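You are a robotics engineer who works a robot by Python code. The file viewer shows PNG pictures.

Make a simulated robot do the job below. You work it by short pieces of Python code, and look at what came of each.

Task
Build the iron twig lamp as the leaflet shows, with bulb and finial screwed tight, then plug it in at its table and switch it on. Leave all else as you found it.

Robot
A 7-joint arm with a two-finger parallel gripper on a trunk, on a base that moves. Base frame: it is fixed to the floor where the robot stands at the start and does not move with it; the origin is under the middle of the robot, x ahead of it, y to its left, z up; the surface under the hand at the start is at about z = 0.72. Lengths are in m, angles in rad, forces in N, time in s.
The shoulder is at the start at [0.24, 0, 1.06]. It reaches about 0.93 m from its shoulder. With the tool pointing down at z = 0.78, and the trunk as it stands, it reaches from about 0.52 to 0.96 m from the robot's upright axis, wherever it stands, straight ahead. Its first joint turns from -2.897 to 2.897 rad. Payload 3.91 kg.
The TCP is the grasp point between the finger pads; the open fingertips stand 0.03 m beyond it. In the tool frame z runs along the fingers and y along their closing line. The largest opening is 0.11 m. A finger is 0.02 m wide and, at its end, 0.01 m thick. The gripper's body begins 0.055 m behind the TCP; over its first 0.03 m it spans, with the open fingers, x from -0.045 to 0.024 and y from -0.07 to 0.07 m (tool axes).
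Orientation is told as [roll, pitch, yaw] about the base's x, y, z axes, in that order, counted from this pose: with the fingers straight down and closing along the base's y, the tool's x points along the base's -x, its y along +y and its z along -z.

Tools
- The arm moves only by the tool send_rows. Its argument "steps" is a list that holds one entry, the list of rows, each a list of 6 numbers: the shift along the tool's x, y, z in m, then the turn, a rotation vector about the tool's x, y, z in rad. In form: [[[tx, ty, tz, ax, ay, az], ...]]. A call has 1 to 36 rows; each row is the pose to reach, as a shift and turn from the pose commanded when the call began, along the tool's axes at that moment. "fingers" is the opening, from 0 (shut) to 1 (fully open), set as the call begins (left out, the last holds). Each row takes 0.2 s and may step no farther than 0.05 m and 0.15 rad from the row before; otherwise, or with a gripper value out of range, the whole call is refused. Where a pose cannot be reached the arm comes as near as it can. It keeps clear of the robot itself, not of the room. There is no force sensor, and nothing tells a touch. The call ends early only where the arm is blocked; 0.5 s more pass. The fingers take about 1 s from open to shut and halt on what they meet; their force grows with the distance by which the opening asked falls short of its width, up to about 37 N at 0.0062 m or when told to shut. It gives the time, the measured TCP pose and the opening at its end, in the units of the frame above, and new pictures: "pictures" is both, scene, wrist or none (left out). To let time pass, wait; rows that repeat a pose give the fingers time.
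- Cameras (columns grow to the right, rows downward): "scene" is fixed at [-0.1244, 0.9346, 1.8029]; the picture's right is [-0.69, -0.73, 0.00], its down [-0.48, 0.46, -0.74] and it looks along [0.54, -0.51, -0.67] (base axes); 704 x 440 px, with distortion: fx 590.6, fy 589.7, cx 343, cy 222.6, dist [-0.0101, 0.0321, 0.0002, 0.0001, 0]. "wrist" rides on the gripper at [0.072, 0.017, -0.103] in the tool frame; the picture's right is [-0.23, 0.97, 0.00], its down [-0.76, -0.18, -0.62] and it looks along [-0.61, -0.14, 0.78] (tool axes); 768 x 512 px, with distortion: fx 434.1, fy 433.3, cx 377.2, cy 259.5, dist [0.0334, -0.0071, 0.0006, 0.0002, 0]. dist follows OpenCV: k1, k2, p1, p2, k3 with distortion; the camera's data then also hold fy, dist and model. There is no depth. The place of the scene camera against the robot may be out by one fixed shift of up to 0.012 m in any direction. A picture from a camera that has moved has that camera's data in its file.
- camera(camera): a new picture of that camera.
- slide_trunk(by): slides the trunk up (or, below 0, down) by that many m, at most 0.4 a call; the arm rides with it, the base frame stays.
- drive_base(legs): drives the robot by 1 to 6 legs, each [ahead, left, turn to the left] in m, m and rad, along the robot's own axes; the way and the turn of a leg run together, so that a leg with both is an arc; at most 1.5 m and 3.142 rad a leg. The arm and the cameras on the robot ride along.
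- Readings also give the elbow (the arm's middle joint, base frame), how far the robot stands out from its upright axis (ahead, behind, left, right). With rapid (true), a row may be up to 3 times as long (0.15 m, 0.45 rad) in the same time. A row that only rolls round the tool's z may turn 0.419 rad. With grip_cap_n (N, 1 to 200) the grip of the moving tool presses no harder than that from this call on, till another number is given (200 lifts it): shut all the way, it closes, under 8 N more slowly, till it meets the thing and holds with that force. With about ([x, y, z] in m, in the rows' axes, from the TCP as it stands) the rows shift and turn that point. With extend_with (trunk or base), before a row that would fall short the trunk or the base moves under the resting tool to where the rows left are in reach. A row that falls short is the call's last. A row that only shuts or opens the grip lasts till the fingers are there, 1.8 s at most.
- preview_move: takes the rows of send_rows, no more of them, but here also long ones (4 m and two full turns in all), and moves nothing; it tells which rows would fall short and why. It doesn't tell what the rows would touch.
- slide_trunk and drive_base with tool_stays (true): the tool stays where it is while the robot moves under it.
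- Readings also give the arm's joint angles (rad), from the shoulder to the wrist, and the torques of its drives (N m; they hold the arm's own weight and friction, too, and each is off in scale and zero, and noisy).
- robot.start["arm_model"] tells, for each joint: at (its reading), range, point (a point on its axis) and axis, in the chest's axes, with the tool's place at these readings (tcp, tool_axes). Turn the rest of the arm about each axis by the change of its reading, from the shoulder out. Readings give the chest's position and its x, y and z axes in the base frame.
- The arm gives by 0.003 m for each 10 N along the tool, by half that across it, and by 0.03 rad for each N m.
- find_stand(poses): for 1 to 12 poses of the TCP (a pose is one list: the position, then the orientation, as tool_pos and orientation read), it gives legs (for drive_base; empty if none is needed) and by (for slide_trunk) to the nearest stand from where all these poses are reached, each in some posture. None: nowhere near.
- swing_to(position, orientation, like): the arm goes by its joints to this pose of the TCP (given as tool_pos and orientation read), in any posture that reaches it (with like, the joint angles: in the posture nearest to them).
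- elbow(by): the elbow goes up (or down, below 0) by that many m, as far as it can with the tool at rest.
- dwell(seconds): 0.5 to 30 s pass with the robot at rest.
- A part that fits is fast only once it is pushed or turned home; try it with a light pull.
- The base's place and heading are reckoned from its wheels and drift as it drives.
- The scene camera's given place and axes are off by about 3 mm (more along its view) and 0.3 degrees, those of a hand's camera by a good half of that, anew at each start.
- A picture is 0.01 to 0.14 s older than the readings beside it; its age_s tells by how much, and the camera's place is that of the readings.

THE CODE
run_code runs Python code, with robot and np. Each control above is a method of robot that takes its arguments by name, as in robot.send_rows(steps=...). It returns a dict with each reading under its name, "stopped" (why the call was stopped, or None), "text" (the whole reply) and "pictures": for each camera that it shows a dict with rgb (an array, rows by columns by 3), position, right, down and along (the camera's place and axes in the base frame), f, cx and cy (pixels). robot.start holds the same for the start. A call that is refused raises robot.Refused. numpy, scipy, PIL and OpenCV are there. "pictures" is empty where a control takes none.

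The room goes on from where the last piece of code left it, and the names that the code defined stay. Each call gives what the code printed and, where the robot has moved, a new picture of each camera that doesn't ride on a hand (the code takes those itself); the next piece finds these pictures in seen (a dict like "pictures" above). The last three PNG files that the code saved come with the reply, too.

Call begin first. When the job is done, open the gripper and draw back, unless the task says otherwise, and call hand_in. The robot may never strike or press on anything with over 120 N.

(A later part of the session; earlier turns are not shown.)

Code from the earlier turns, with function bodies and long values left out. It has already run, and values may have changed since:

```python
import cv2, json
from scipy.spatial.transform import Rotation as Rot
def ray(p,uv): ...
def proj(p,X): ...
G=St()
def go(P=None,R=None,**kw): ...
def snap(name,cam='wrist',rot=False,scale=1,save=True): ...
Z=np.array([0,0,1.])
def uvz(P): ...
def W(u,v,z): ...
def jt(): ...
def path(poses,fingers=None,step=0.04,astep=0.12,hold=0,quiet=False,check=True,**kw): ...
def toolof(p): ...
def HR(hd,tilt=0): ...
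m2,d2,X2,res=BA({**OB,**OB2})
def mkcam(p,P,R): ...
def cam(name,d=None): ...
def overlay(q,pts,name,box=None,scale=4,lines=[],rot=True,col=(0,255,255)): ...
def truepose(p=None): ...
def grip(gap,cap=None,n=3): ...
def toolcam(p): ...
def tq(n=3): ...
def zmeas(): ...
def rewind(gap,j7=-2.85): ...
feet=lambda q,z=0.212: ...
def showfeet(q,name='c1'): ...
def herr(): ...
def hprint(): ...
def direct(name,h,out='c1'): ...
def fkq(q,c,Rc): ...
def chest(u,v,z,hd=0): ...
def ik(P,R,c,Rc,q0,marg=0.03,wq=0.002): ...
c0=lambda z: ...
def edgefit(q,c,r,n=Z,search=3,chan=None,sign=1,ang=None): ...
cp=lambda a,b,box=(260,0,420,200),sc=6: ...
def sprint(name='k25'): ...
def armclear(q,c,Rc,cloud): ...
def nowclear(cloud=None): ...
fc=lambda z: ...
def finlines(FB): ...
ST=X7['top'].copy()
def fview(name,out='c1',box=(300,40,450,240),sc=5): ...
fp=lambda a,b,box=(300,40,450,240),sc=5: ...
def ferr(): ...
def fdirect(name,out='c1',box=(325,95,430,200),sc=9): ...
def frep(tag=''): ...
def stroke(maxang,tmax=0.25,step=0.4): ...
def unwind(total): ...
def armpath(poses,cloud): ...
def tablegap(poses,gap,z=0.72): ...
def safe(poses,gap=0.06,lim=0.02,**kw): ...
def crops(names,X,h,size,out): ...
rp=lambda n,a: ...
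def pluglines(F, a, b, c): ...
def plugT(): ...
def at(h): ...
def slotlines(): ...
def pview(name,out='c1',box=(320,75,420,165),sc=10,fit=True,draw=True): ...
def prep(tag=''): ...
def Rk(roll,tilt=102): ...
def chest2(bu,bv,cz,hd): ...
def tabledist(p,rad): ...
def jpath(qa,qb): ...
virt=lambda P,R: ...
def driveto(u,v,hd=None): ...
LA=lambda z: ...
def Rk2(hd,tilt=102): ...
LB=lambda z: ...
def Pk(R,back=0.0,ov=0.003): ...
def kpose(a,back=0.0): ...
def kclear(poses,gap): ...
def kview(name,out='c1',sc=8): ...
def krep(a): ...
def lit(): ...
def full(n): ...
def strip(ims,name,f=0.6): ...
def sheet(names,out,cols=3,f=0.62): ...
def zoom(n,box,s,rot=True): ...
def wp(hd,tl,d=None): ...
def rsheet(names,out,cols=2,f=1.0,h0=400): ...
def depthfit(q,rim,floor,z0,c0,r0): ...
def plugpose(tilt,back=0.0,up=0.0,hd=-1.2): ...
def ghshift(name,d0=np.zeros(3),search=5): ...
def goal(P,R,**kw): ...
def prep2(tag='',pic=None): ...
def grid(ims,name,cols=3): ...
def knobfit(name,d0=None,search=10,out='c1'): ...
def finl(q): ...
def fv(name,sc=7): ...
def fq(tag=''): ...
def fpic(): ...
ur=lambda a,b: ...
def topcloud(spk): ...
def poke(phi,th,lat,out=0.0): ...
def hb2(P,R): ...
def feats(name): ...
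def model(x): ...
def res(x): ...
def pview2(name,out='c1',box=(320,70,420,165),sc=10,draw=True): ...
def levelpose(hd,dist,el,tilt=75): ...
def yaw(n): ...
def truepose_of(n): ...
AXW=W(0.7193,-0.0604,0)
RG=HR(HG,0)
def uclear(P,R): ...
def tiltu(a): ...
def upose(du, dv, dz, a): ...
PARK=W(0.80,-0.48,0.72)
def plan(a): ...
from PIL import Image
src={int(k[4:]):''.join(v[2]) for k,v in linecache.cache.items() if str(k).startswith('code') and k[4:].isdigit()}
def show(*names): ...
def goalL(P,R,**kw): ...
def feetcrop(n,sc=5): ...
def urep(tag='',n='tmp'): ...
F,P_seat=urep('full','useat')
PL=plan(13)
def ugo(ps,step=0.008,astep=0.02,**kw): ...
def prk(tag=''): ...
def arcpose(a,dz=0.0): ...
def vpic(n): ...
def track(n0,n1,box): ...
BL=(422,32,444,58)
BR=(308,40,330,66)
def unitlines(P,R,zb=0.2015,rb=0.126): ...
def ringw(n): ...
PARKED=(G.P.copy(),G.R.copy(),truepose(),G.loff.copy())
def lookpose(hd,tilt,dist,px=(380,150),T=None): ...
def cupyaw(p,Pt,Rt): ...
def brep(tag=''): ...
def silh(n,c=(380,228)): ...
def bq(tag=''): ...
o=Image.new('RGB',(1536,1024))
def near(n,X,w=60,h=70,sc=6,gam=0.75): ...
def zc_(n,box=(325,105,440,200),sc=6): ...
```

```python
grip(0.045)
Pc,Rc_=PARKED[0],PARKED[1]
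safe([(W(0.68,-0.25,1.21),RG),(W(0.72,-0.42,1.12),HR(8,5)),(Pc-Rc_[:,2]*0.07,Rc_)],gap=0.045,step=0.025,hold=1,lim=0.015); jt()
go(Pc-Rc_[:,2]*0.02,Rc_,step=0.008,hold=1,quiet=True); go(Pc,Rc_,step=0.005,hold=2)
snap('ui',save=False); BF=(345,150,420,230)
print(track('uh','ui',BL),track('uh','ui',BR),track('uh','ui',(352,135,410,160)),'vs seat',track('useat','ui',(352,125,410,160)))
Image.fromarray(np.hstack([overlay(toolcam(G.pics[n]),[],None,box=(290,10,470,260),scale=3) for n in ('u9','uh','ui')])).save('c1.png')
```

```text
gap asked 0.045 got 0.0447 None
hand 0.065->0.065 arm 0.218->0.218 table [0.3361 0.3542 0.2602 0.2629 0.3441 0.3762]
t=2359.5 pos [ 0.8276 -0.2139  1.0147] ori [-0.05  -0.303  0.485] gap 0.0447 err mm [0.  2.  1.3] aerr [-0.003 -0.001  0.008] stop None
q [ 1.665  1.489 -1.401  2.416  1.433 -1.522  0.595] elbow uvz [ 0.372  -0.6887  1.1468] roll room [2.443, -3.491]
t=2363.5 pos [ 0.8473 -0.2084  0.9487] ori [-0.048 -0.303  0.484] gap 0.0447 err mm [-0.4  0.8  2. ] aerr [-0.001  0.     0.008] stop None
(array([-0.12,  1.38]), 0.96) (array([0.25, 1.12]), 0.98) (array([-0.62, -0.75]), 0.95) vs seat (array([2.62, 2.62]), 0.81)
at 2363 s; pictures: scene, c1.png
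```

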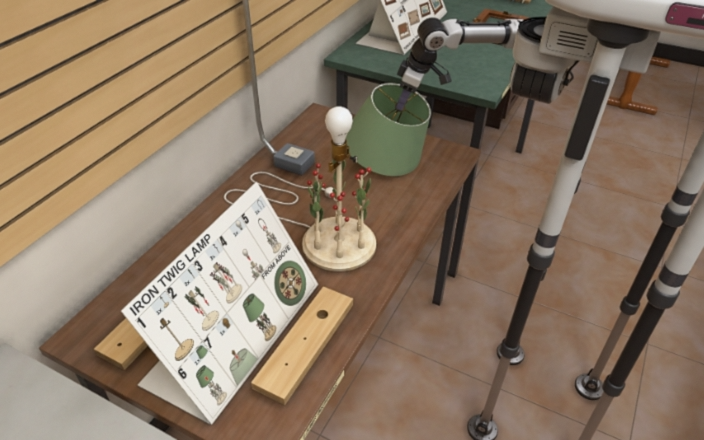

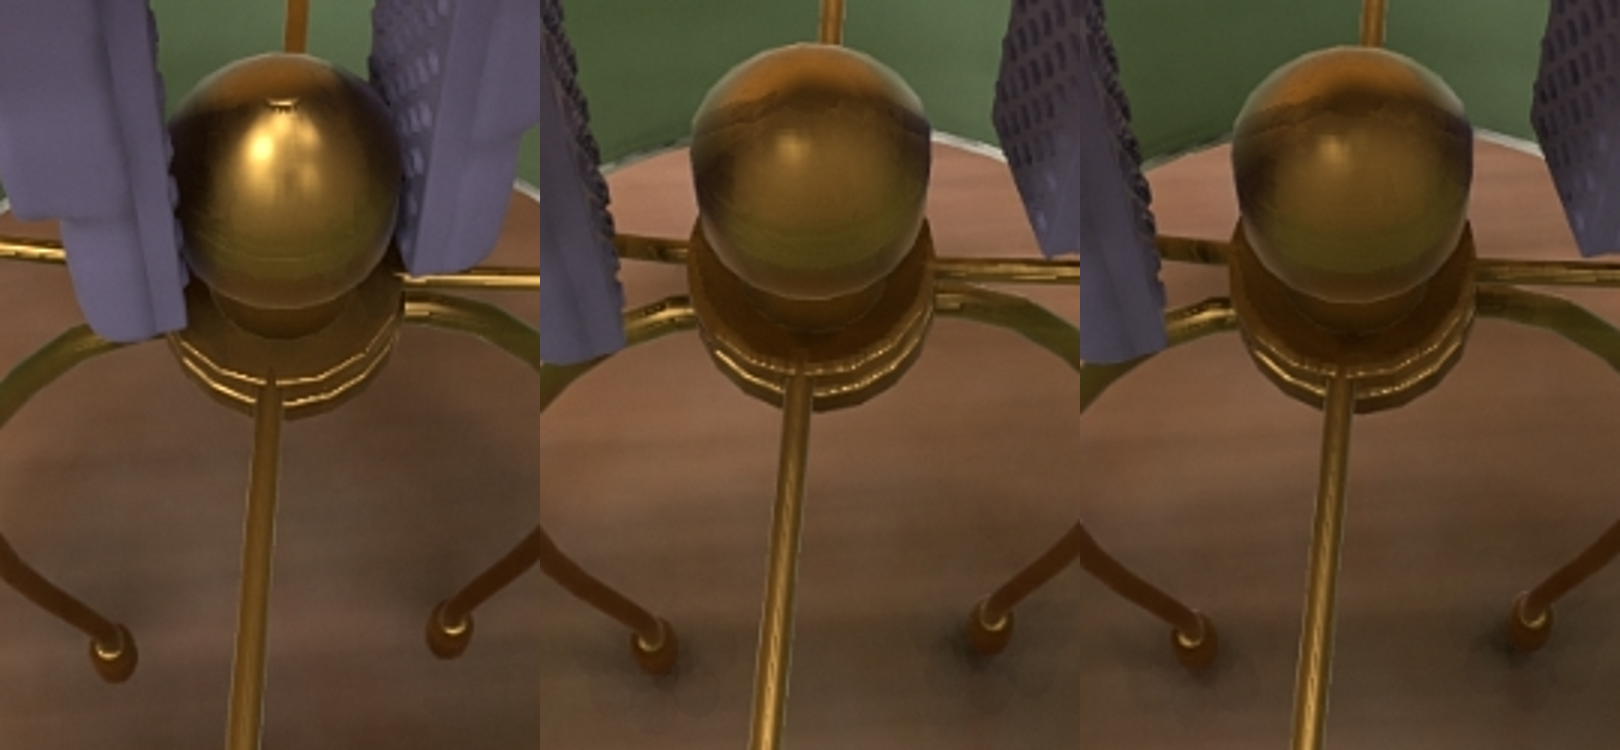

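```python
TC=toolcam(G.pics['u9'])
def pix2xy(u0,du,z):
    def hit(u): o,d=ray(TC,np.array(u,float)); return o+d*(z-o[2])/d[2]
    return hit(np.array(u0)+du)-hit(u0)
def unitoff(n,ref='u9'):
    l=track(ref,n,BL); r=track(ref,n,BR); h=track(ref,n,(352,122,410,150))
    fl=pix2xy((433,45),l[0],0.218); fr=pix2xy((319,53),r[0],0.218); hh=pix2xy((381,136),h[0],0.04)
    print('   L',l,'R',r,'hub',h,'-> feet',((fl+fr)*500).round(1),'hub',(hh*1000).round(1),'yaw %.4f'%((fr[0]-fl[0])/0.0764)); return (fl+fr)/2,hh,(fr[0]-fl[0])/0.0764
for k in range(2):
    f,h,yw=unitoff('ui'); sl=(f-h)/0.178; o=h-sl*0.04
    Rn=G.R@Rot.from_rotvec([-sl[1],sl[0],0]).as_matrix(); go(G.P+G.R@o,Rn,hold=2,quiet=True); snap('ui',save=False)
f,h,yw=unitoff('ui')
G.t0=tq(3); grip(0.0,cap=5,n=6); snap('uj',save=False); unitoff('uj'); grip(0.0,cap=200,n=4); snap('uj',save=False); unitoff('uj'); prk('grip'); print(ringw('uj'))
```

```text
L (array([-0.38,  4.  ]), 0.72) R (array([-0.25,  2.5 ]), 0.58) hub (array([2.62, 2.62]), 0.75) -> feet [-1.9 -0.6  0. ] hub [-1.1  0.7  0. ] yaw 0.0122
   L (array([ 0.62, -1.75]), 0.57) R (array([-0.12, -1.88]), 0.63) hub (array([1.25, 0.62]), 0.77) -> feet [1.1 0.4 0. ] hub [-0.3  0.4  0. ] yaw 0.0023
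   L (array([ 1.12, -0.38]), 0.66) R (array([ 0.88, -1.25]), 0.72) hub (array([ 0.  , -1.62]), 0.75) -> feet [0.3 0.8 0. ] hub [0.6 0.1 0. ] yaw 0.0073
gap asked 0.0 got 0.0242 None
   L (array([ 1.12, -0.75]), 0.69) R (array([ 0.75, -1.5 ]), 0.62) hub (array([-0.5 , -2.25]), 0.8) -> feet [0.5 0.8 0. ] hub [0.8 0.  0. ] yaw 0.0066
gap asked 0.0 got 0.0236 None
   L (array([ 1.  , -1.12]), 0.58) R (array([ 0.88, -1.5 ]), 0.69) hub (array([-0.5 , -2.25]), 0.79) -> feet [0.6 0.8 0. ] hub [0.8 0.  0. ] yaw 0.0031
grip cmdz 0.9471 TCP [ 733.1 -477.7  949.3] F [-0.35  0.2  -0.27  0.   -0.09 -0.02] gap 0.0236
403
at 2370 s; pictures: scene
```

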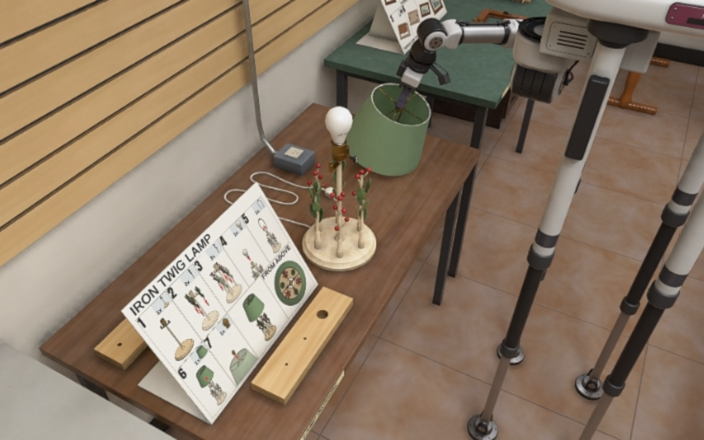

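```python
PV1=G.P+G.R[:,2]*0.239; rv=Rot.from_matrix(RG@G.R.T).as_rotvec(); P1_,R1_=G.P.copy(),G.R.copy(); print(np.degrees(np.linalg.norm(rv)),uvz(PV1))
def arc2(f,dz):
    Q=Rot.from_rotvec(rv*f).as_matrix(); return (PV1+Q@(P1_-PV1)+Z*dz,Q@R1_)
for f in (0.25,0.5,0.75,1.0):
    path([arc2(f-0.2,0.0003),arc2(f-0.1,0.0003),arc2(f,0.0003)],astep=0.02,hold=1,quiet=True); snap('tmp',save=False); print(f,ringw('tmp')); unitoff('tmp')
go(G.P+Z*0.04,step=0.005,hold=2); snap('uk',rot=True,scale=1.2); print(ringw('uk')); unitoff('uk'); jt()
```

```text
17.48175415553535 [ 0.8077 -0.4728  0.7192]
0.25 403
   L (array([ 0.75, -0.12]), 0.85) R (array([ 0.25, -0.88]), 0.77) hub (array([-0.5 , -2.25]), 0.85) -> feet [0.2 0.4 0. ] hub [0.8 0.  0. ] yaw 0.0070
0.5 403
   L (array([ 0.88, -0.12]), 0.88) R (array([ 0.12, -0.88]), 0.72) hub (array([-0.62, -2.38]), 0.88) -> feet [0.2 0.4 0. ] hub [ 0.9 -0.   0. ] yaw 0.0075
0.75 403
   L (array([ 0.75, -0.5 ]), 0.91) R (array([ 0.38, -1.38]), 0.93) hub (array([-0.62, -2.62]), 0.89) -> feet [0.5 0.5 0. ] hub [1. 0. 0.] yaw 0.0076
1.0 409
   L (array([ 0.5, -1. ]), 0.95) R (array([-0.12, -2.12]), 0.97) hub (array([-0.75, -2.75]), 0.91) -> feet [0.9 0.4 0. ] hub [ 1. -0.  0.] yaw 0.0099
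t=2378.7 pos [ 0.9163 -0.1866  1.0002] ori [ 0.003 -0.005  0.471] gap 0.0236 err mm [-0.8 -0.1  1.7] aerr [ 0.005 -0.003  0.002] stop None
403
   L (array([ 0.38, -1.  ]), 0.97) R (array([-0.12, -2.12]), 0.98) hub (array([-0.62, -2.75]), 0.93) -> feet [0.9 0.3 0. ] hub [1. 0. 0.] yaw 0.0097
q [ 1.295  1.546 -1.461  1.944  1.587 -1.679  0.513] elbow uvz [ 0.5024 -0.6637  1.1628] roll room [2.443, -3.491]
at 2379 s; pictures: scene, uk.png
```

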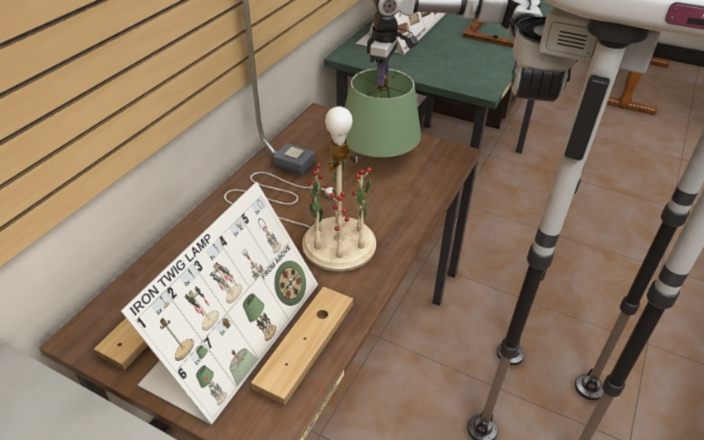

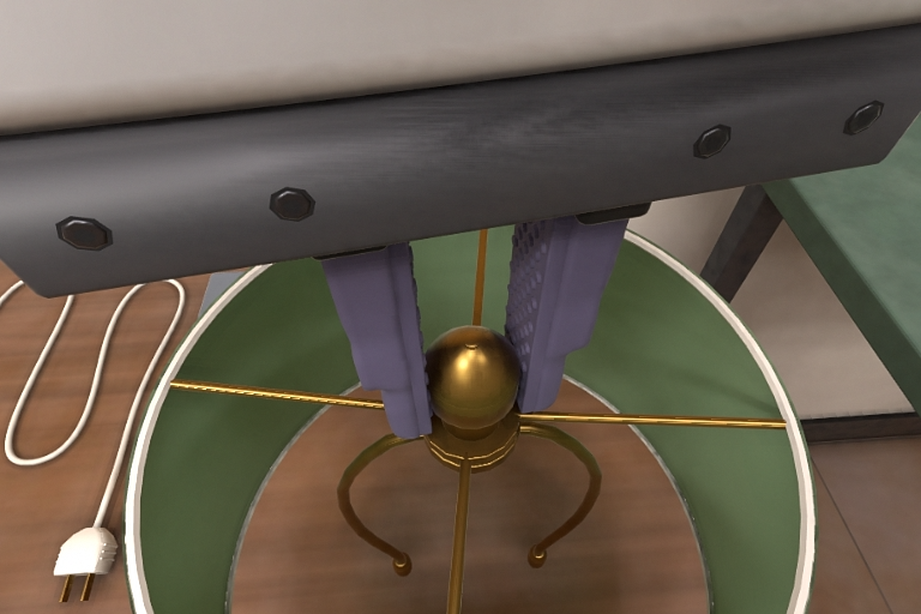

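```python
ugo([(PARK+Z*0.33,RG)],step=0.01,quiet=True); ugo(PL[6:7],step=0.012,quiet=True); jt()
ugo(PL[5:6],step=0.012,quiet=True); jt()
ugo(PL[4:5],step=0.012,hold=2); jt()
snap('um',save=False); unitoff('um'); print(np.round(uclear(truepose()[0]+G.loff,G.R),3))
Image.fromarray(np.hstack([np.array(Image.fromarray(G.pics[n]['rgb']).rotate(180))[150:] for n in ('u8','um')])).save('c1.png')
```

```text
q [ 1.377  1.969 -1.016  1.773  2.21  -1.911  0.527] elbow uvz [ 0.4626 -0.6374  1.3275] roll room [0.0, -3.491]
q [ 1.203  2.079 -0.782  1.7    2.443 -1.967  0.871] elbow uvz [ 0.5016 -0.5979  1.3668] roll room [0.0, -3.84]
t=2393.8 pos [0.6644 0.1359 1.3844] ori [ 0.224 -0.035  0.467] gap 0.0236 err mm [-2.8 -0.8  1.6] aerr [ 0.    -0.002  0.002] stop None
q [ 0.459  2.135 -0.89   1.609  2.271 -1.878  1.419] elbow uvz [ 0.6411 -0.4297  1.384 ] roll room [1.571, -4.538]
   L (array([ 0.5, -1. ]), 0.6) R (array([-0.5 , -2.12]), 0.54) hub (array([-0.5 , -2.75]), 0.84) -> feet [0.9 0.3 0. ] hub [1.  0.1 0. ] yaw 0.0107
[0.036 0.423]
at 2394 s; pictures: scene, c1.png
```

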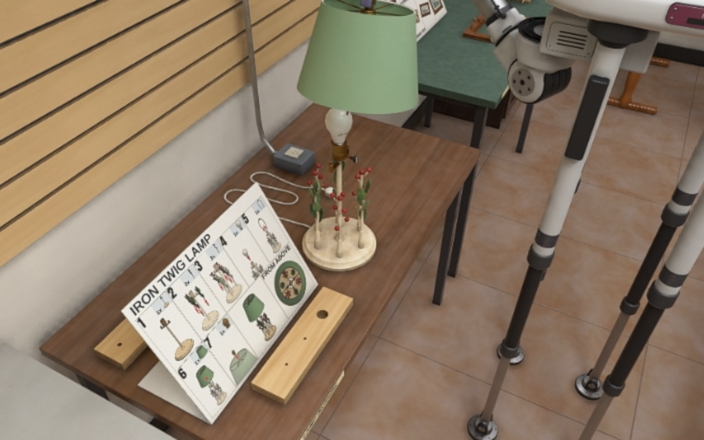

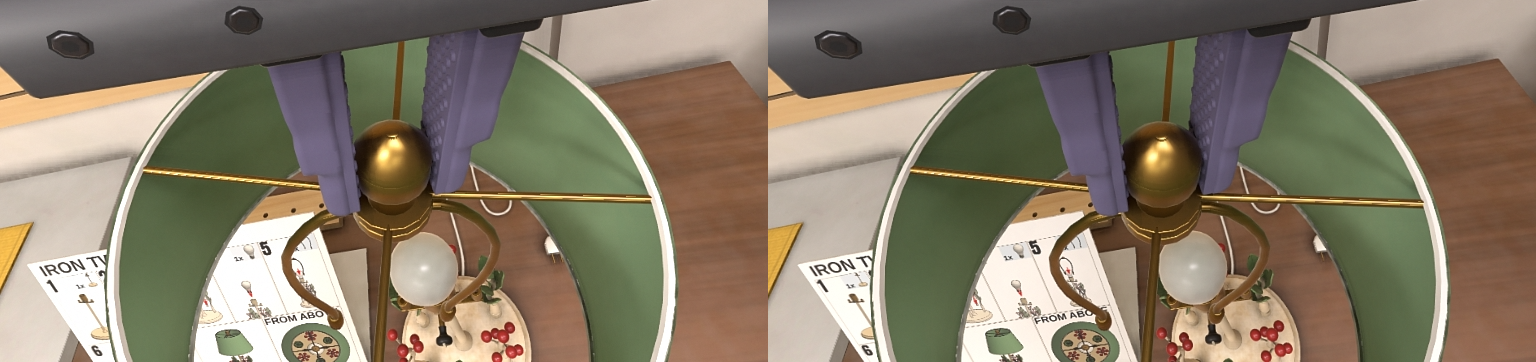

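```python
ugo([PL[3],PL[2],PL[1]],step=0.008,hold=1,quiet=True); ugo([PL[0]],step=0.005,hold=3); jt()
def cupoff(n,ref):
    # shift of the cups between the reference picture (feet aligned) and this one, in tool mm
    pr=G.pics[ref]; Pr,Rr=truepose_ref[ref]; out=[]
    for k in ('cL','cR'):
        qq=mkcam(pr,Pr,Rr); u=proj(qq,[X2[k]])[0].round().astype(int); box=(u[0]-8,u[1]-12,u[0]+8,u[1]+4)
        d,sc_=track(ref,n,box); zc=(Rr.T@(X2[k]-Pr))[2]; out.append(pix2xy(u,d,zc)); print('   ',k,d,sc_,end='')
    print(); return (out[0]+out[1])/2,(out[1][0]-out[0][0])/0.0764
truepose_ref={n:(toolof(G.pics[n])[0]+G.loff,toolof(G.pics[n])[1]) for n in ('ul0','ul1','ul2','ul3','ul4')}
snap('un',save=False); f,h,yw=unitoff('un','ul4'); c_,cy=cupoff('un','ul4'); print('cups',(c_*1000).round(1),round(cy,4),'z',truepose()[0][2],truepose_ref['ul4'][0][2]-0.0005)
Image.fromarray(np.vstack([feetcrop('ul4',8),feetcrop('un',8)])).save('c1.png')
```

```text
t=2400.3 pos [0.701  0.1852 1.2634] ori [ 0.003 -0.001  0.471] gap 0.0236 err mm [-3.1  0.8  1.7] aerr [0.003 0.    0.002] stop None
q [ 0.293  2.004 -1.155  1.656  2.066 -1.902  1.407] elbow uvz [ 0.6877 -0.3876  1.3334] roll room [1.571, -4.363]
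   L (array([-2.5 ,  2.12]), 0.69) R (array([-0.75, -2.12]), 0.94) hub (array([-0.75, -2.75]), 0.92) -> feet [ 0.2 -1.   0. ] hub [ 1. -0.  0.] yaw 0.0300
    cL [-2.88  2.12] 0.92    cR [-2.25  1.75] 0.8
cups [-0.8 -2.2  0. ] 0.0019 z 1.2636354371668381 1.262594901473725
at 2400 s; pictures: scene, c1.png
```

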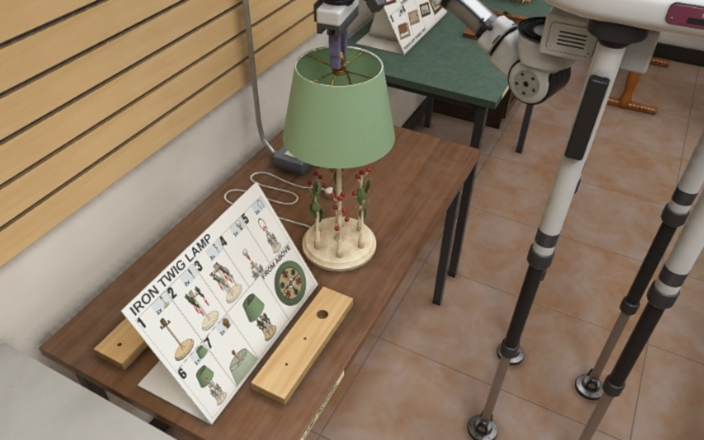

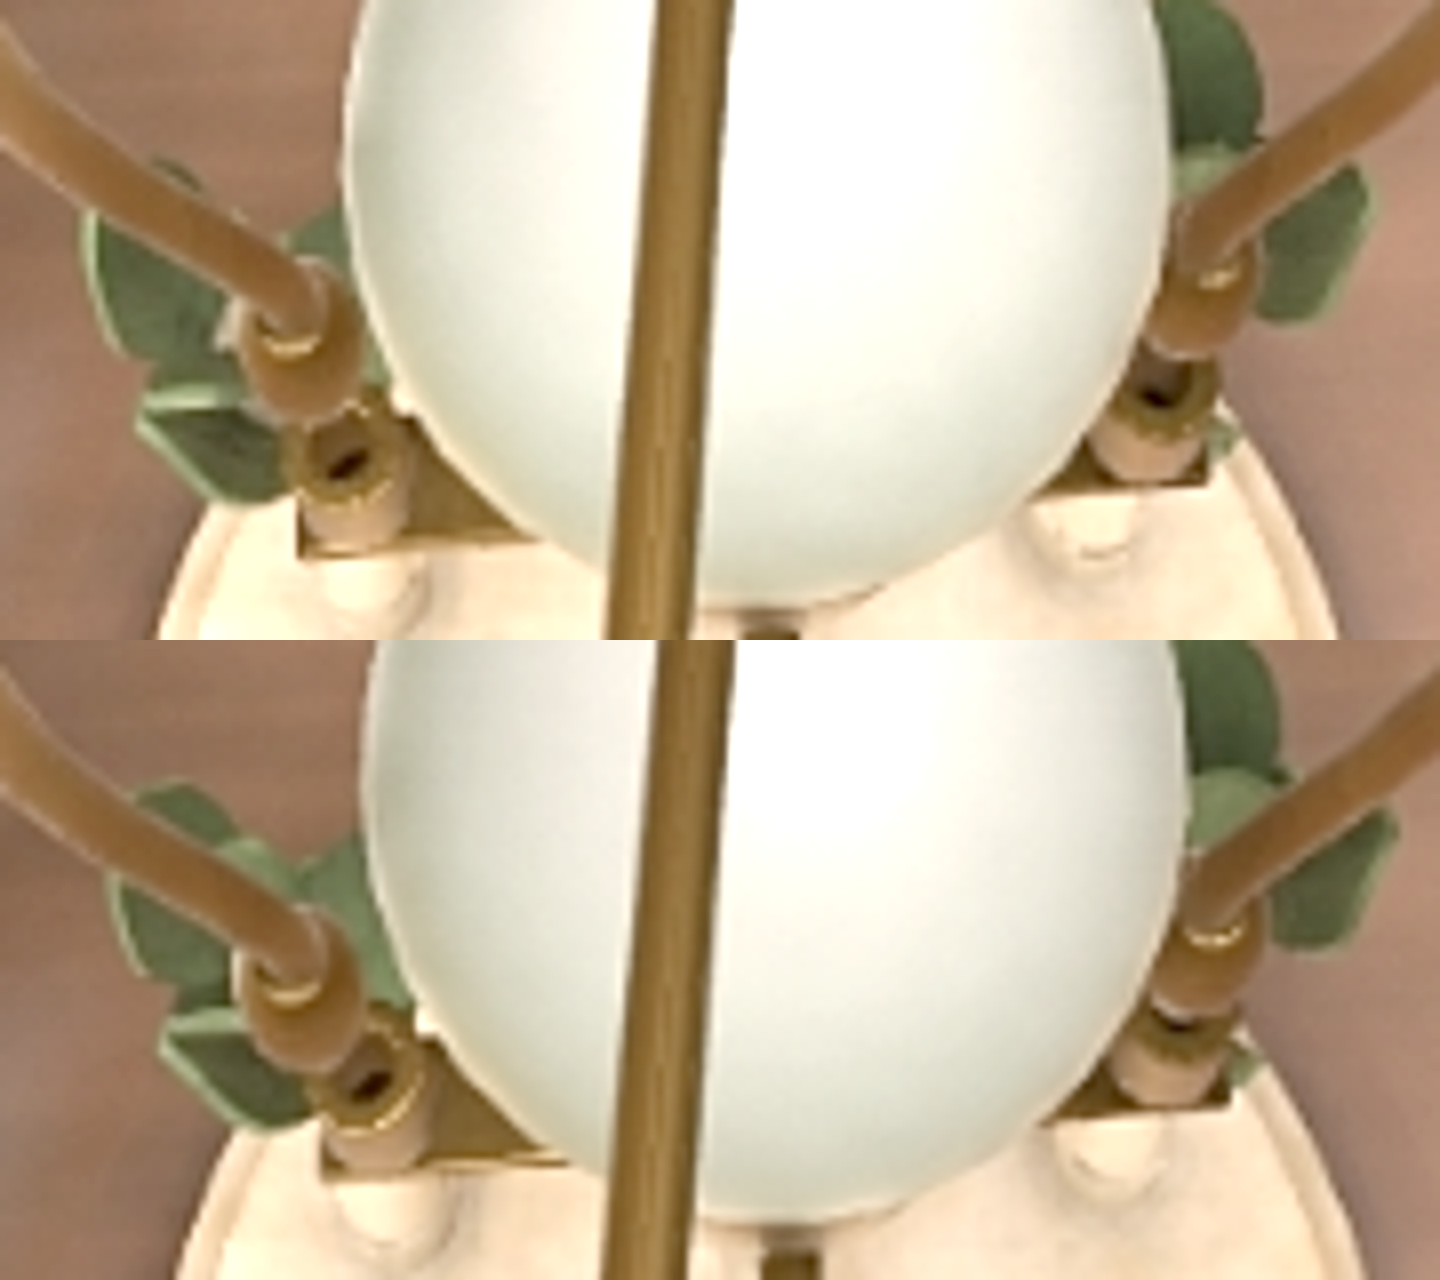

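```python
FO=np.array([0.0009,0.0003,0])
def servo(ref,gain=0.9,n='uo'):
    snap(n,save=False); c_,cy=cupoff(n,ref); e=c_-FO; e[2]=0; dz=truepose_ref[ref][0][2]-0.0005-truepose()[0][2]
    print('  err',(e*1000).round(2),'yaw',round(cy,4),'dz %.1f'%(dz*1000))
    if gain: go(G.P+G.R@e*gain,hold=2,quiet=True)
    return e
go(G.P+G.R@np.array([-0.0017,-0.0025,0])-Z*0.001,G.R@Rot.from_rotvec([0,0,-0.008]).as_matrix(),hold=2,quiet=True)
servo('ul4'); go(G.P-Z*0.008,step=0.003,hold=2,quiet=True); servo('ul3'); servo('ul3',0,'uo3'); G.t0=tq(3)
go(G.P-Z*0.005,step=0.002,hold=2,quiet=True); servo('ul2',0.6); servo('ul2',0,'uo2')
def fc2(n): 
    I=feetcrop(n,8); return np.hstack([I[230:590,180:520],I[180:540,1020:1360]])
grid([fc2(n) for n in ('ul3','uo3','ul2','uo2')],'c1',2)
```

```text
cL [0.88 0.25] 0.94    cR [ 1.25 -0.38] 0.8
  err [-1.04  0.5   0.  ] yaw 0.0046 dz 0.0
    cL [ 2.12 -3.25] 0.73    cR [-0.38 -2.5 ] 0.68
  err [0.79 0.74 0.  ] yaw -0.001 dz 0.8
    cL [ 0.38 -2.25] 0.81    cR [-0.75 -2.5 ] 0.84
  err [ 0.64 -0.06  0.  ] yaw 0.0043 dz 0.6
    cL [-0.5  -1.62] 0.75    cR [-1.12 -2.38] 0.84
  err [ 0.49 -0.54  0.  ] yaw 0.0074 dz -0.7
    cL [-0.5  -1.62] 0.77    cR [-1.12 -2.38] 0.84
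  err [ 0.49 -0.54  0.  ] yaw 0.0074 dz -0.8
at 2406 s; pictures: scene, c1.png
```

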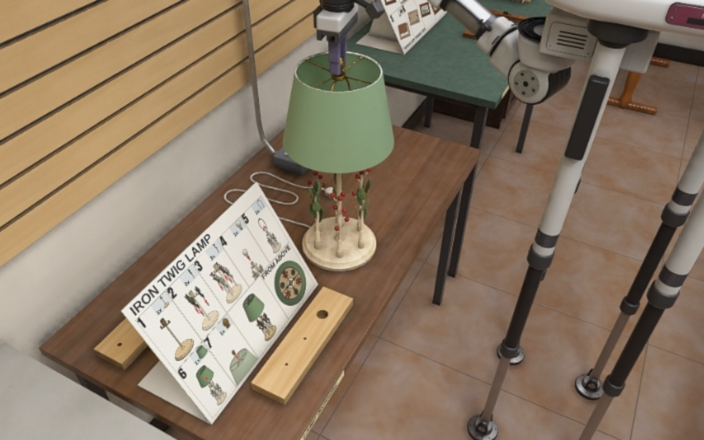

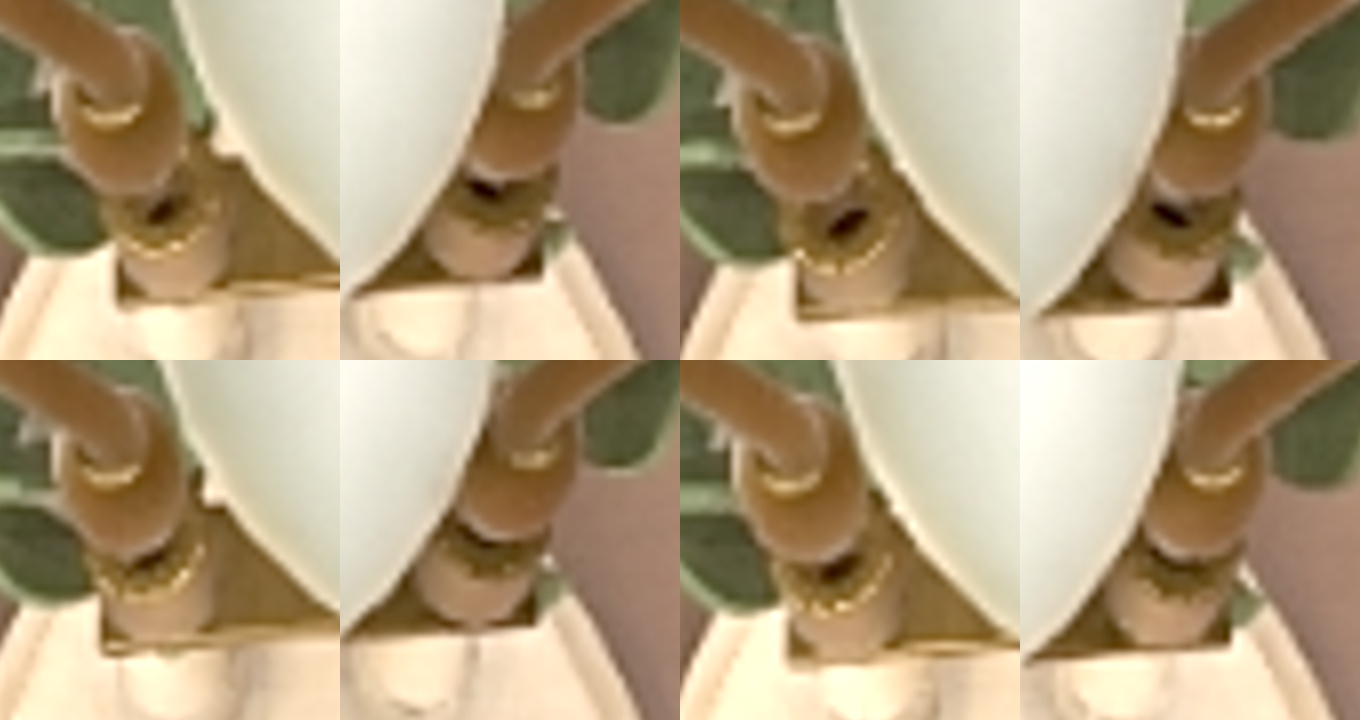

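```python
ims=[]; G.t0=tq(3)
go(G.P+G.R@np.array([0.0002,-0.0002,0])-Z*0.0015,hold=1,quiet=True); F,Pt=urep('down')
for i in range(12):
    if F[2]>3.5: break
    go(G.P-Z*0.0015,hold=1,quiet=True); F,Pt=urep('down')
print('seat z',P_seat[2]); grid(ims[-6:],'c1',2)
```

```text
down cmdz 1.2462 TCP-AX [   4.4   -0.4 1247.1] tilt [0.3 2.3] F [-0.2  -0.15 -0.47  0.04 -0.03  0.01] gap 0.0236
down cmdz 1.2447 TCP-AX [   2.7   -1.2 1246. ] tilt [0.8 3.6] F [ 0.2   0.04  0.16 -0.02  0.04  0.  ] gap 0.0236
down cmdz 1.2432 TCP-AX [   2.9   -1.1 1244.4] tilt [2.7 0.8] F [0.61 0.4  0.3  0.11 0.19 0.05] gap 0.0236
down cmdz 1.2417 TCP-AX [   1.8    0.  1244.2] tilt [1.8 0.3] F [0.16 0.52 0.58 0.01 0.1  0.03] gap 0.0236
down cmdz 1.2402 TCP-AX [   3.4   -0.3 1241.4] tilt [0.3 1.1] F [ 0.2   1.    0.37 -0.04  0.11  0.03] gap 0.0236
down cmdz 1.2387 TCP-AX [   2.8    0.1 1239.9] tilt [ 2.1 -1.1] F [0.12 0.15 0.26 0.08 0.04 0.05] gap 0.0236
down cmdz 1.2372 TCP-AX [   3.6   -0.6 1239.1] tilt [ 3.6 -0.2] F [-0.75 -0.66 -0.63  0.3  -0.22  0.03] gap 0.0236
down cmdz 1.2357 TCP-AX [   2.4   -0.4 1236.9] tilt [ 3.4 -0.7] F [ 0.42  0.52  0.59 -0.01  0.06  0.02] gap 0.0236
down cmdz 1.2342 TCP-AX [   2.7   -1.  1236.4] tilt [ 1. -0.] F [-0.24  0.45  0.36  0.05  0.04  0.02] gap 0.0236
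down cmdz 1.2327 TCP-AX [   3.6   -0.8 1233.8] tilt [-0.4 -0.7] F [ 0.23  1.11 -0.48 -0.15  0.15  0.02] gap 0.0236
down cmdz 1.2312 TCP-AX [   3.1   -0.1 1233.2] tilt [3.9 0.9] F [-0.    0.11  0.51  0.14 -0.04  0.03] gap 0.0236
down cmdz 1.2297 TCP-AX [   3.     0.3 1233.1] tilt [ 4.2 -0.9] F [ 0.4   0.89  5.92 -0.02  0.01  0.03] gap 0.0236
seat z 1.2324955038014833
at 2421 s; pictures: scene, c1.png
```

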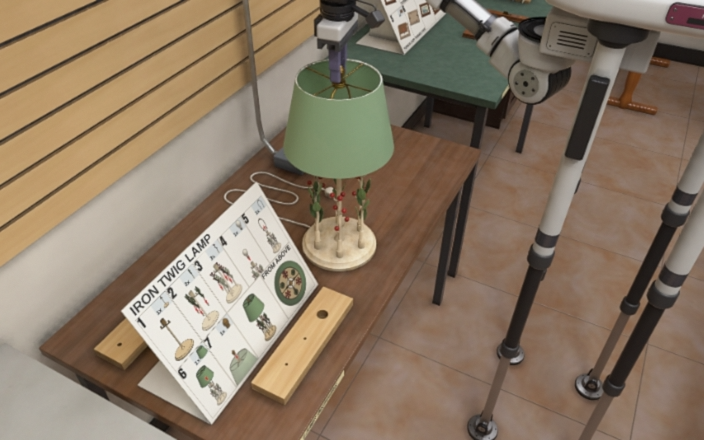

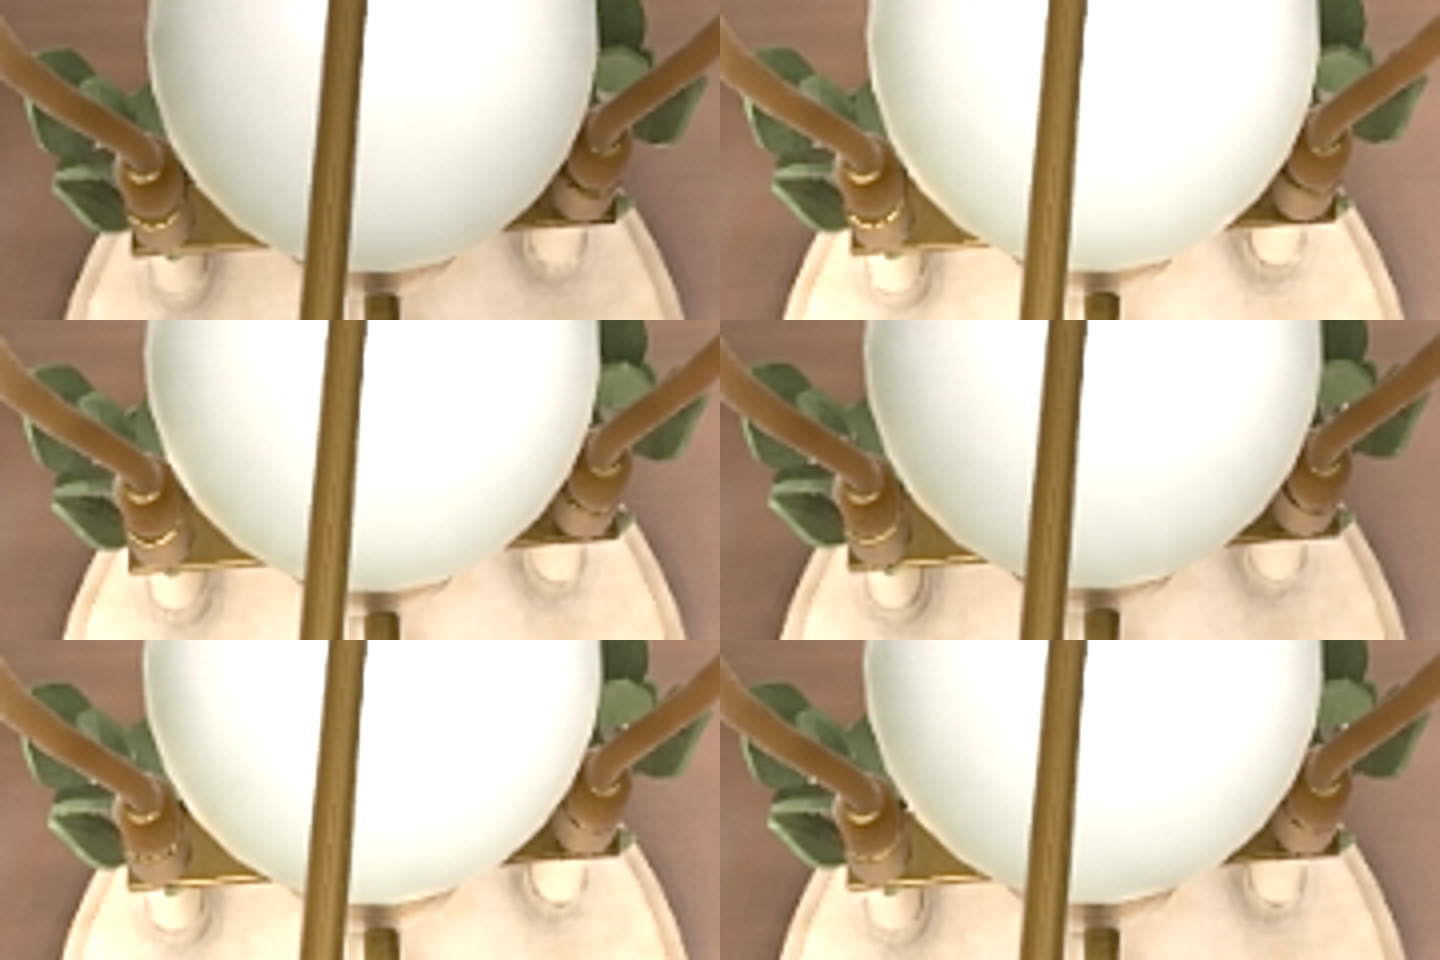

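```python
ims=[]
for i in range(4):
    go(G.P-Z*0.001,hold=1,quiet=True); F,Pt=urep('press'); print('   ring',ringw('tmp'))
    if F[2]>14: break
go(np.r_[G.P[:2],1.2308],step=0.002,hold=1,quiet=True); urep('ease')
for i in range(7):
    go(G.P+Z*0.0003,hold=1,quiet=True); F,Pt=urep('pull')
    if F[2]<-1.6: break
grid(ims[-4:],'c1',2)
```

```text
press cmdz 1.2287 TCP-AX [   3.     0.2 1232.9] tilt [ 4.1 -0.6] F [-0.01 -0.36  9.01  0.35 -0.05  0.09] gap 0.0236
   ring 404
press cmdz 1.2277 TCP-AX [   3.     0.2 1232.8] tilt [ 4.  -0.6] F [ 0.65  1.55  8.96 -0.11  0.1   0.03] gap 0.0236
   ring 386
press cmdz 1.2267 TCP-AX [   3.1   -0.2 1232.7] tilt [3.8 1. ] F [ 0.53  1.98 12.4  -0.08  0.09  0.07] gap 0.0236
   ring 427
press cmdz 1.2257 TCP-AX [   2.7    0.3 1232.1] tilt [ 2.6 -0.8] F [ 0.84  2.24 14.83 -0.2   0.19  0.03] gap 0.0236
   ring 426
ease cmdz 1.2308 TCP-AX [   2.8   -0.8 1232.7] tilt [ 2.5 -0.8] F [-0.23  0.38  2.88  0.13 -0.01  0.03] gap 0.0236
pull cmdz 1.2311 TCP-AX [   2.8   -0.8 1232.7] tilt [ 2.5 -0.8] F [ 0.39  1.1   3.58 -0.02  0.13  0.03] gap 0.0236
pull cmdz 1.2314 TCP-AX [   2.9   -0.6 1232.7] tilt [ 1.6 -2.2] F [ 0.36  0.43 -0.72  0.    0.11  0.03] gap 0.0236
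pull cmdz 1.2317 TCP-AX [   2.9   -0.6 1232.7] tilt [ 1.7 -2.2] F [-0.13  0.3  -0.64  0.02  0.01  0.04] gap 0.0236
pull cmdz 1.2320 TCP-AX [   3.    -0.6 1232.8] tilt [ 1.8 -2.1] F [-0.04  0.19 -0.58  0.04  0.04  0.03] gap 0.0236
pull cmdz 1.2323 TCP-AX [   3.     0.1 1234.2] tilt [ 0.8 -2.2] F [ 0.13  0.53 -0.08 -0.06  0.08  0.  ] gap 0.0236
pull cmdz 1.2326 TCP-AX [   3.     0.1 1234.2] tilt [ 0.8 -2.2] F [-0.08  0.12 -0.1   0.04  0.04  0.02] gap 0.0236
pull cmdz 1.2329 TCP-AX [   3.     0.1 1234.2] tilt [ 0.9 -2.2] F [-0.05  0.03 -0.21  0.07  0.03  0.01] gap 0.0236
at 2435 s; pictures: scene, c1.png
```

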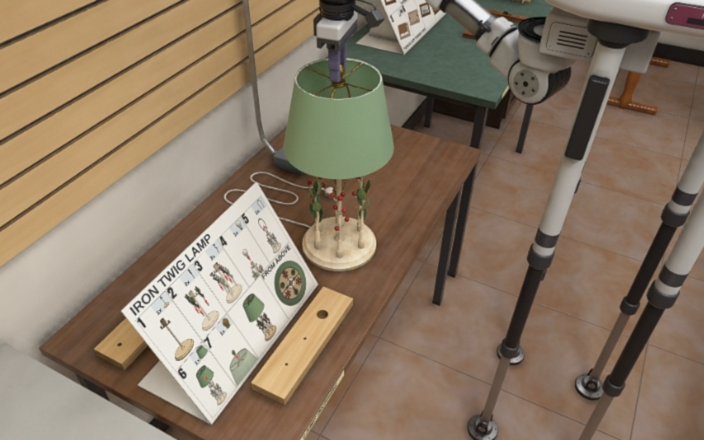

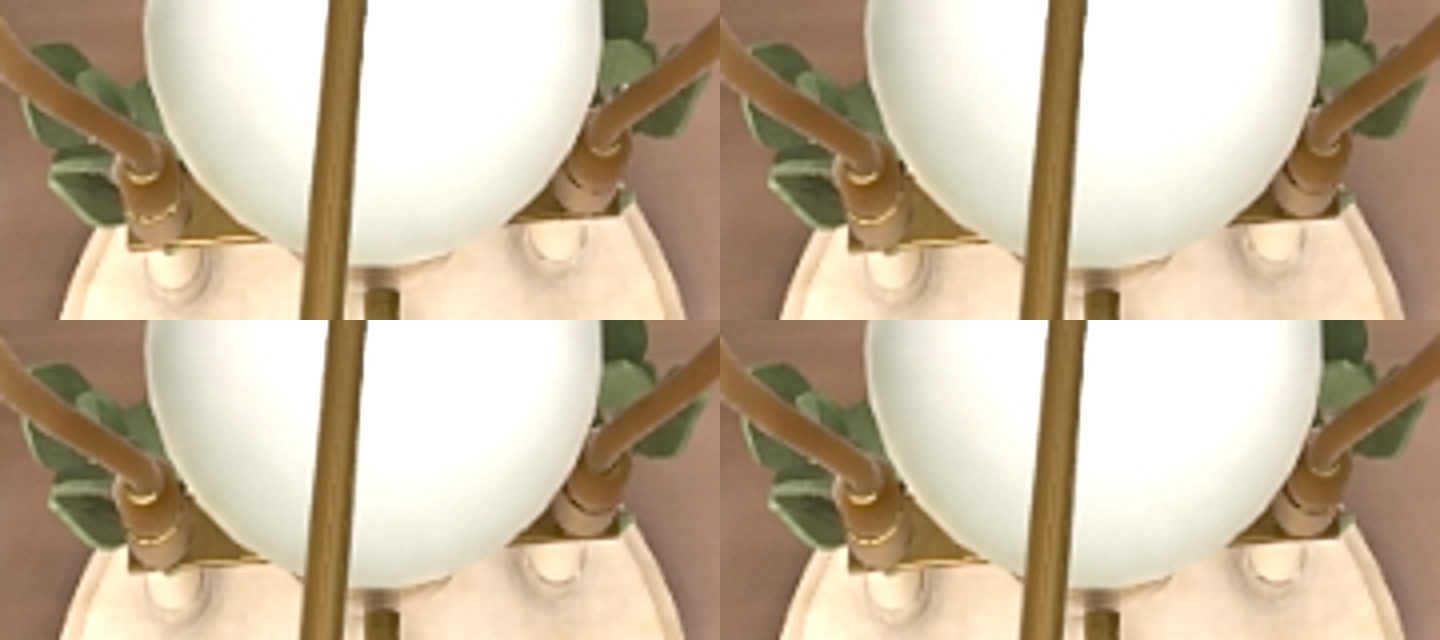

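```python
T_HANG=G.t0.copy()
def presshome(zc,tag='press'):
    go(np.r_[G.P[:2],zc],step=0.001,hold=2,quiet=True); F,Pt=urep(tag); print('   ring',ringw('tmp'))
    go(np.r_[G.P[:2],1.2305],step=0.002,hold=1,quiet=True); urep('ease')
ims=[]; presshome(1.2255)
grip(0.0,cap=4,n=4); urep('light','uq0')
for i in range(4):
    go(G.P+Z*0.001,hold=1,quiet=True); F,Pt=urep('pull','uq%d'%(i+1)); print('   finial in picture',track('uq0','uq%d'%(i+1),(352,122,410,150)))
grid(ims[-4:],'c1',2)
```

```text
press cmdz 1.2255 TCP-AX [   2.4    0.1 1233.3] tilt [ 4.7 -0.6] F [ 1.24  2.31 17.29 -0.19  0.16  0.06] gap 0.0236
   ring 385
ease cmdz 1.2305 TCP-AX [   3.4   -0.4 1233.2] tilt [ 2.6 -0.2] F [-0.14 -0.09  2.99  0.22 -0.07  0.05] gap 0.0236
gap asked 0.0 got 0.0243 None
light cmdz 1.2305 TCP-AX [   3.5   -0.3 1233.3] tilt [ 3.3 -0.2] F [ 0.21  0.4   3.67 -0.01  0.05  0.04] gap 0.0243
pull cmdz 1.2315 TCP-AX [   3.6   -0.3 1233.4] tilt [ 3.  -0.1] F [ 0.45  0.47 -0.13 -0.09  0.12  0.03] gap 0.0243
   finial in picture (array([0., 0.]), 1.0)
pull cmdz 1.2325 TCP-AX [   3.6   -0.6 1234.7] tilt [3.  0.1] F [ 0.5   0.35  0.03 -0.02  0.14  0.03] gap 0.0243
   finial in picture (array([ 0.12, -0.12]), 0.98)
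pull cmdz 1.2335 TCP-AX [   2.2   -1.1 1235.8] tilt [ 2.3 -0.2] F [ 0.86  1.07  0.45 -0.19  0.19 -0.01] gap 0.0243
   finial in picture (array([ 0.12, -0.25]), 0.97)
pull cmdz 1.2345 TCP-AX [   3.5   -1.7 1236.8] tilt [ 1.1 -2. ] F [ 0.61  0.34  0.27 -0.05  0.13  0.01] gap 0.0243
   finial in picture (array([ 0.12, -0.25]), 0.97)
at 2446 s; pictures: scene, c1.png
```

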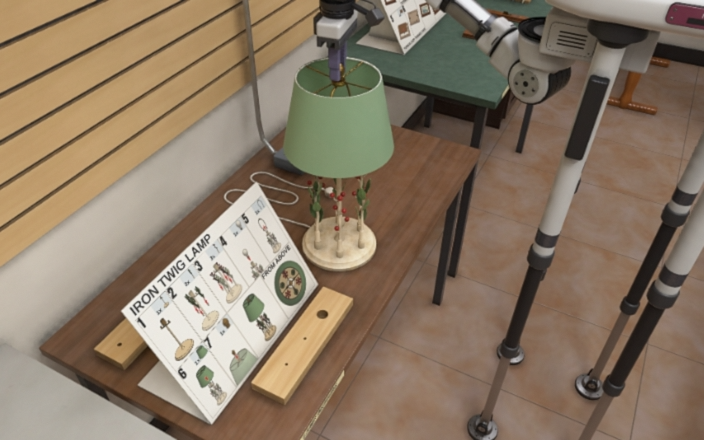

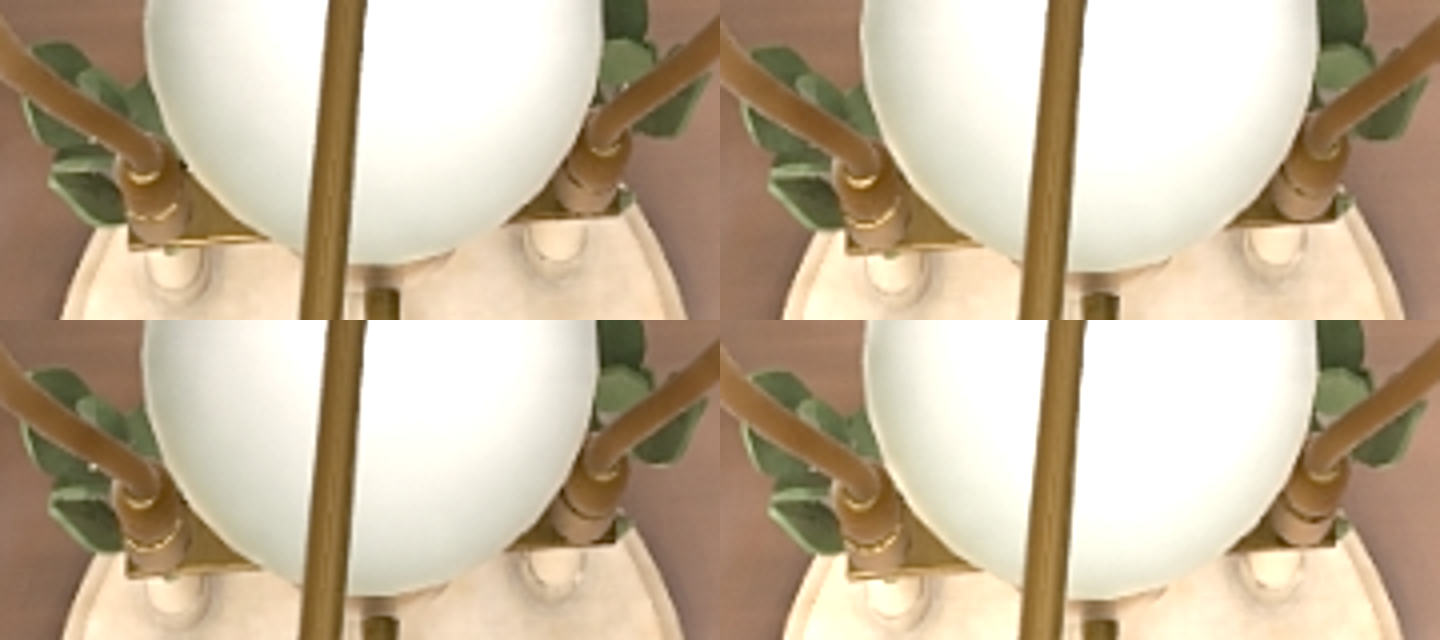

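```python
go(np.r_[G.P[:2],1.2325],step=0.001,hold=2,quiet=True); ims=[]; urep('hang','ur0')
for c_ in (3.0,2.5,2.0,1.6,1.3,1.0):
    grip(0.0,cap=c_,n=8); F,Pt=urep('cap %g'%c_); d=track('ur0','tmp',(352,122,410,150)); print('   finial in picture',d)
    if abs(d[0][1])>1.0: break
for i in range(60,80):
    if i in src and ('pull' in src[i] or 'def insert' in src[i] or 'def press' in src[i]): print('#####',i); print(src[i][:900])
```

```text
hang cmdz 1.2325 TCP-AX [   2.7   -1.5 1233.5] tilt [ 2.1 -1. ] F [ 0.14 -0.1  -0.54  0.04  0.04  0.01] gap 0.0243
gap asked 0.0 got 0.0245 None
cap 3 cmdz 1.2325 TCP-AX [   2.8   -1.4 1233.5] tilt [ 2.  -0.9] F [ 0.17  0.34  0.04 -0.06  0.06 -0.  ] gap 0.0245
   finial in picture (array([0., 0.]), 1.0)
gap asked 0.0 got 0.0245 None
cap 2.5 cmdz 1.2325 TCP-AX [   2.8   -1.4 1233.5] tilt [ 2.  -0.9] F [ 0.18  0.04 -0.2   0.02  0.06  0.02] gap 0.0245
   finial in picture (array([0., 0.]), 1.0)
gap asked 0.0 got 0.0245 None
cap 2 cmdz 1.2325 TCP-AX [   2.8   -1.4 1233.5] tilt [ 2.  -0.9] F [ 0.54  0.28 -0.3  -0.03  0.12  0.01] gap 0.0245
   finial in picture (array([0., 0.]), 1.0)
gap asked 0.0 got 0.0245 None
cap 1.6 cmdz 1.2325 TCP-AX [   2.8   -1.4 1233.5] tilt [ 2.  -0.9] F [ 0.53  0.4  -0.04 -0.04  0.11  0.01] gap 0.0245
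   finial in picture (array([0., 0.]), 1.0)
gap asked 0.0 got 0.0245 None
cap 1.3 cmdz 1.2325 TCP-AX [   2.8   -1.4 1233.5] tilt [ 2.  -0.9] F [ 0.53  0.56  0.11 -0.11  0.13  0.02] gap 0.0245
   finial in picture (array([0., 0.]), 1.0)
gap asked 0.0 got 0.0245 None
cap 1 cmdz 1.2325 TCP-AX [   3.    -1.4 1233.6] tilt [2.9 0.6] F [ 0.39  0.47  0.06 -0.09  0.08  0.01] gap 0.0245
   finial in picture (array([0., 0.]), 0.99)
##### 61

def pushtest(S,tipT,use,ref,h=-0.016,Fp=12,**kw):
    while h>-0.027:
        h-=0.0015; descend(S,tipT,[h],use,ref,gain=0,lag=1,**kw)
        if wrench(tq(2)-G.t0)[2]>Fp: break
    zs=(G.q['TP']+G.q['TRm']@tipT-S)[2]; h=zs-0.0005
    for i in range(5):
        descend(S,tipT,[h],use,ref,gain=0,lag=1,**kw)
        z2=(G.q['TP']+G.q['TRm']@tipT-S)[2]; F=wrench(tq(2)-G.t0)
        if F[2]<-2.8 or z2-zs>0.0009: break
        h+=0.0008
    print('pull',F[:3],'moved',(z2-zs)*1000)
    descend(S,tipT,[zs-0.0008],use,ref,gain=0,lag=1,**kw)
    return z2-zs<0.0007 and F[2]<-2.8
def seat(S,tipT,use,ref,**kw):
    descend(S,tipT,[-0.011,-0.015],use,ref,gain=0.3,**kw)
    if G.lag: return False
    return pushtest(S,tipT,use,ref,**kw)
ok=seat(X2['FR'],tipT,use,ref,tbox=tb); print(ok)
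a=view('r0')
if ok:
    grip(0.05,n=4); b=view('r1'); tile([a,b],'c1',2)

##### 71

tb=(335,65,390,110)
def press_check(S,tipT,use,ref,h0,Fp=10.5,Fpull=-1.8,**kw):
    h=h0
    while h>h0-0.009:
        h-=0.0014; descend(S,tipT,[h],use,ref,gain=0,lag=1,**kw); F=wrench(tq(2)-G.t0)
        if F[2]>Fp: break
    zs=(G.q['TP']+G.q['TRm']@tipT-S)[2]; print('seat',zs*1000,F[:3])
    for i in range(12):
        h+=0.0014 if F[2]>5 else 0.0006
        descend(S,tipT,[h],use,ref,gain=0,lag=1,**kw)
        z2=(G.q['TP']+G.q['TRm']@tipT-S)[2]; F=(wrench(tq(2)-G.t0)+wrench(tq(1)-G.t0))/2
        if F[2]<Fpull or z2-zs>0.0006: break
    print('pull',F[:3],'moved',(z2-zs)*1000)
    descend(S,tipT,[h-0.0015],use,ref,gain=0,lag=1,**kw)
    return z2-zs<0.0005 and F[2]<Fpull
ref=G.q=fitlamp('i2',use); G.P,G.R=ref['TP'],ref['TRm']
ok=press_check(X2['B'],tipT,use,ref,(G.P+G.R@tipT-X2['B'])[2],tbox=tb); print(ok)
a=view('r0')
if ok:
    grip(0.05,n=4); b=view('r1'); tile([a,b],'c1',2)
at 2461 s; pictures: scene
```

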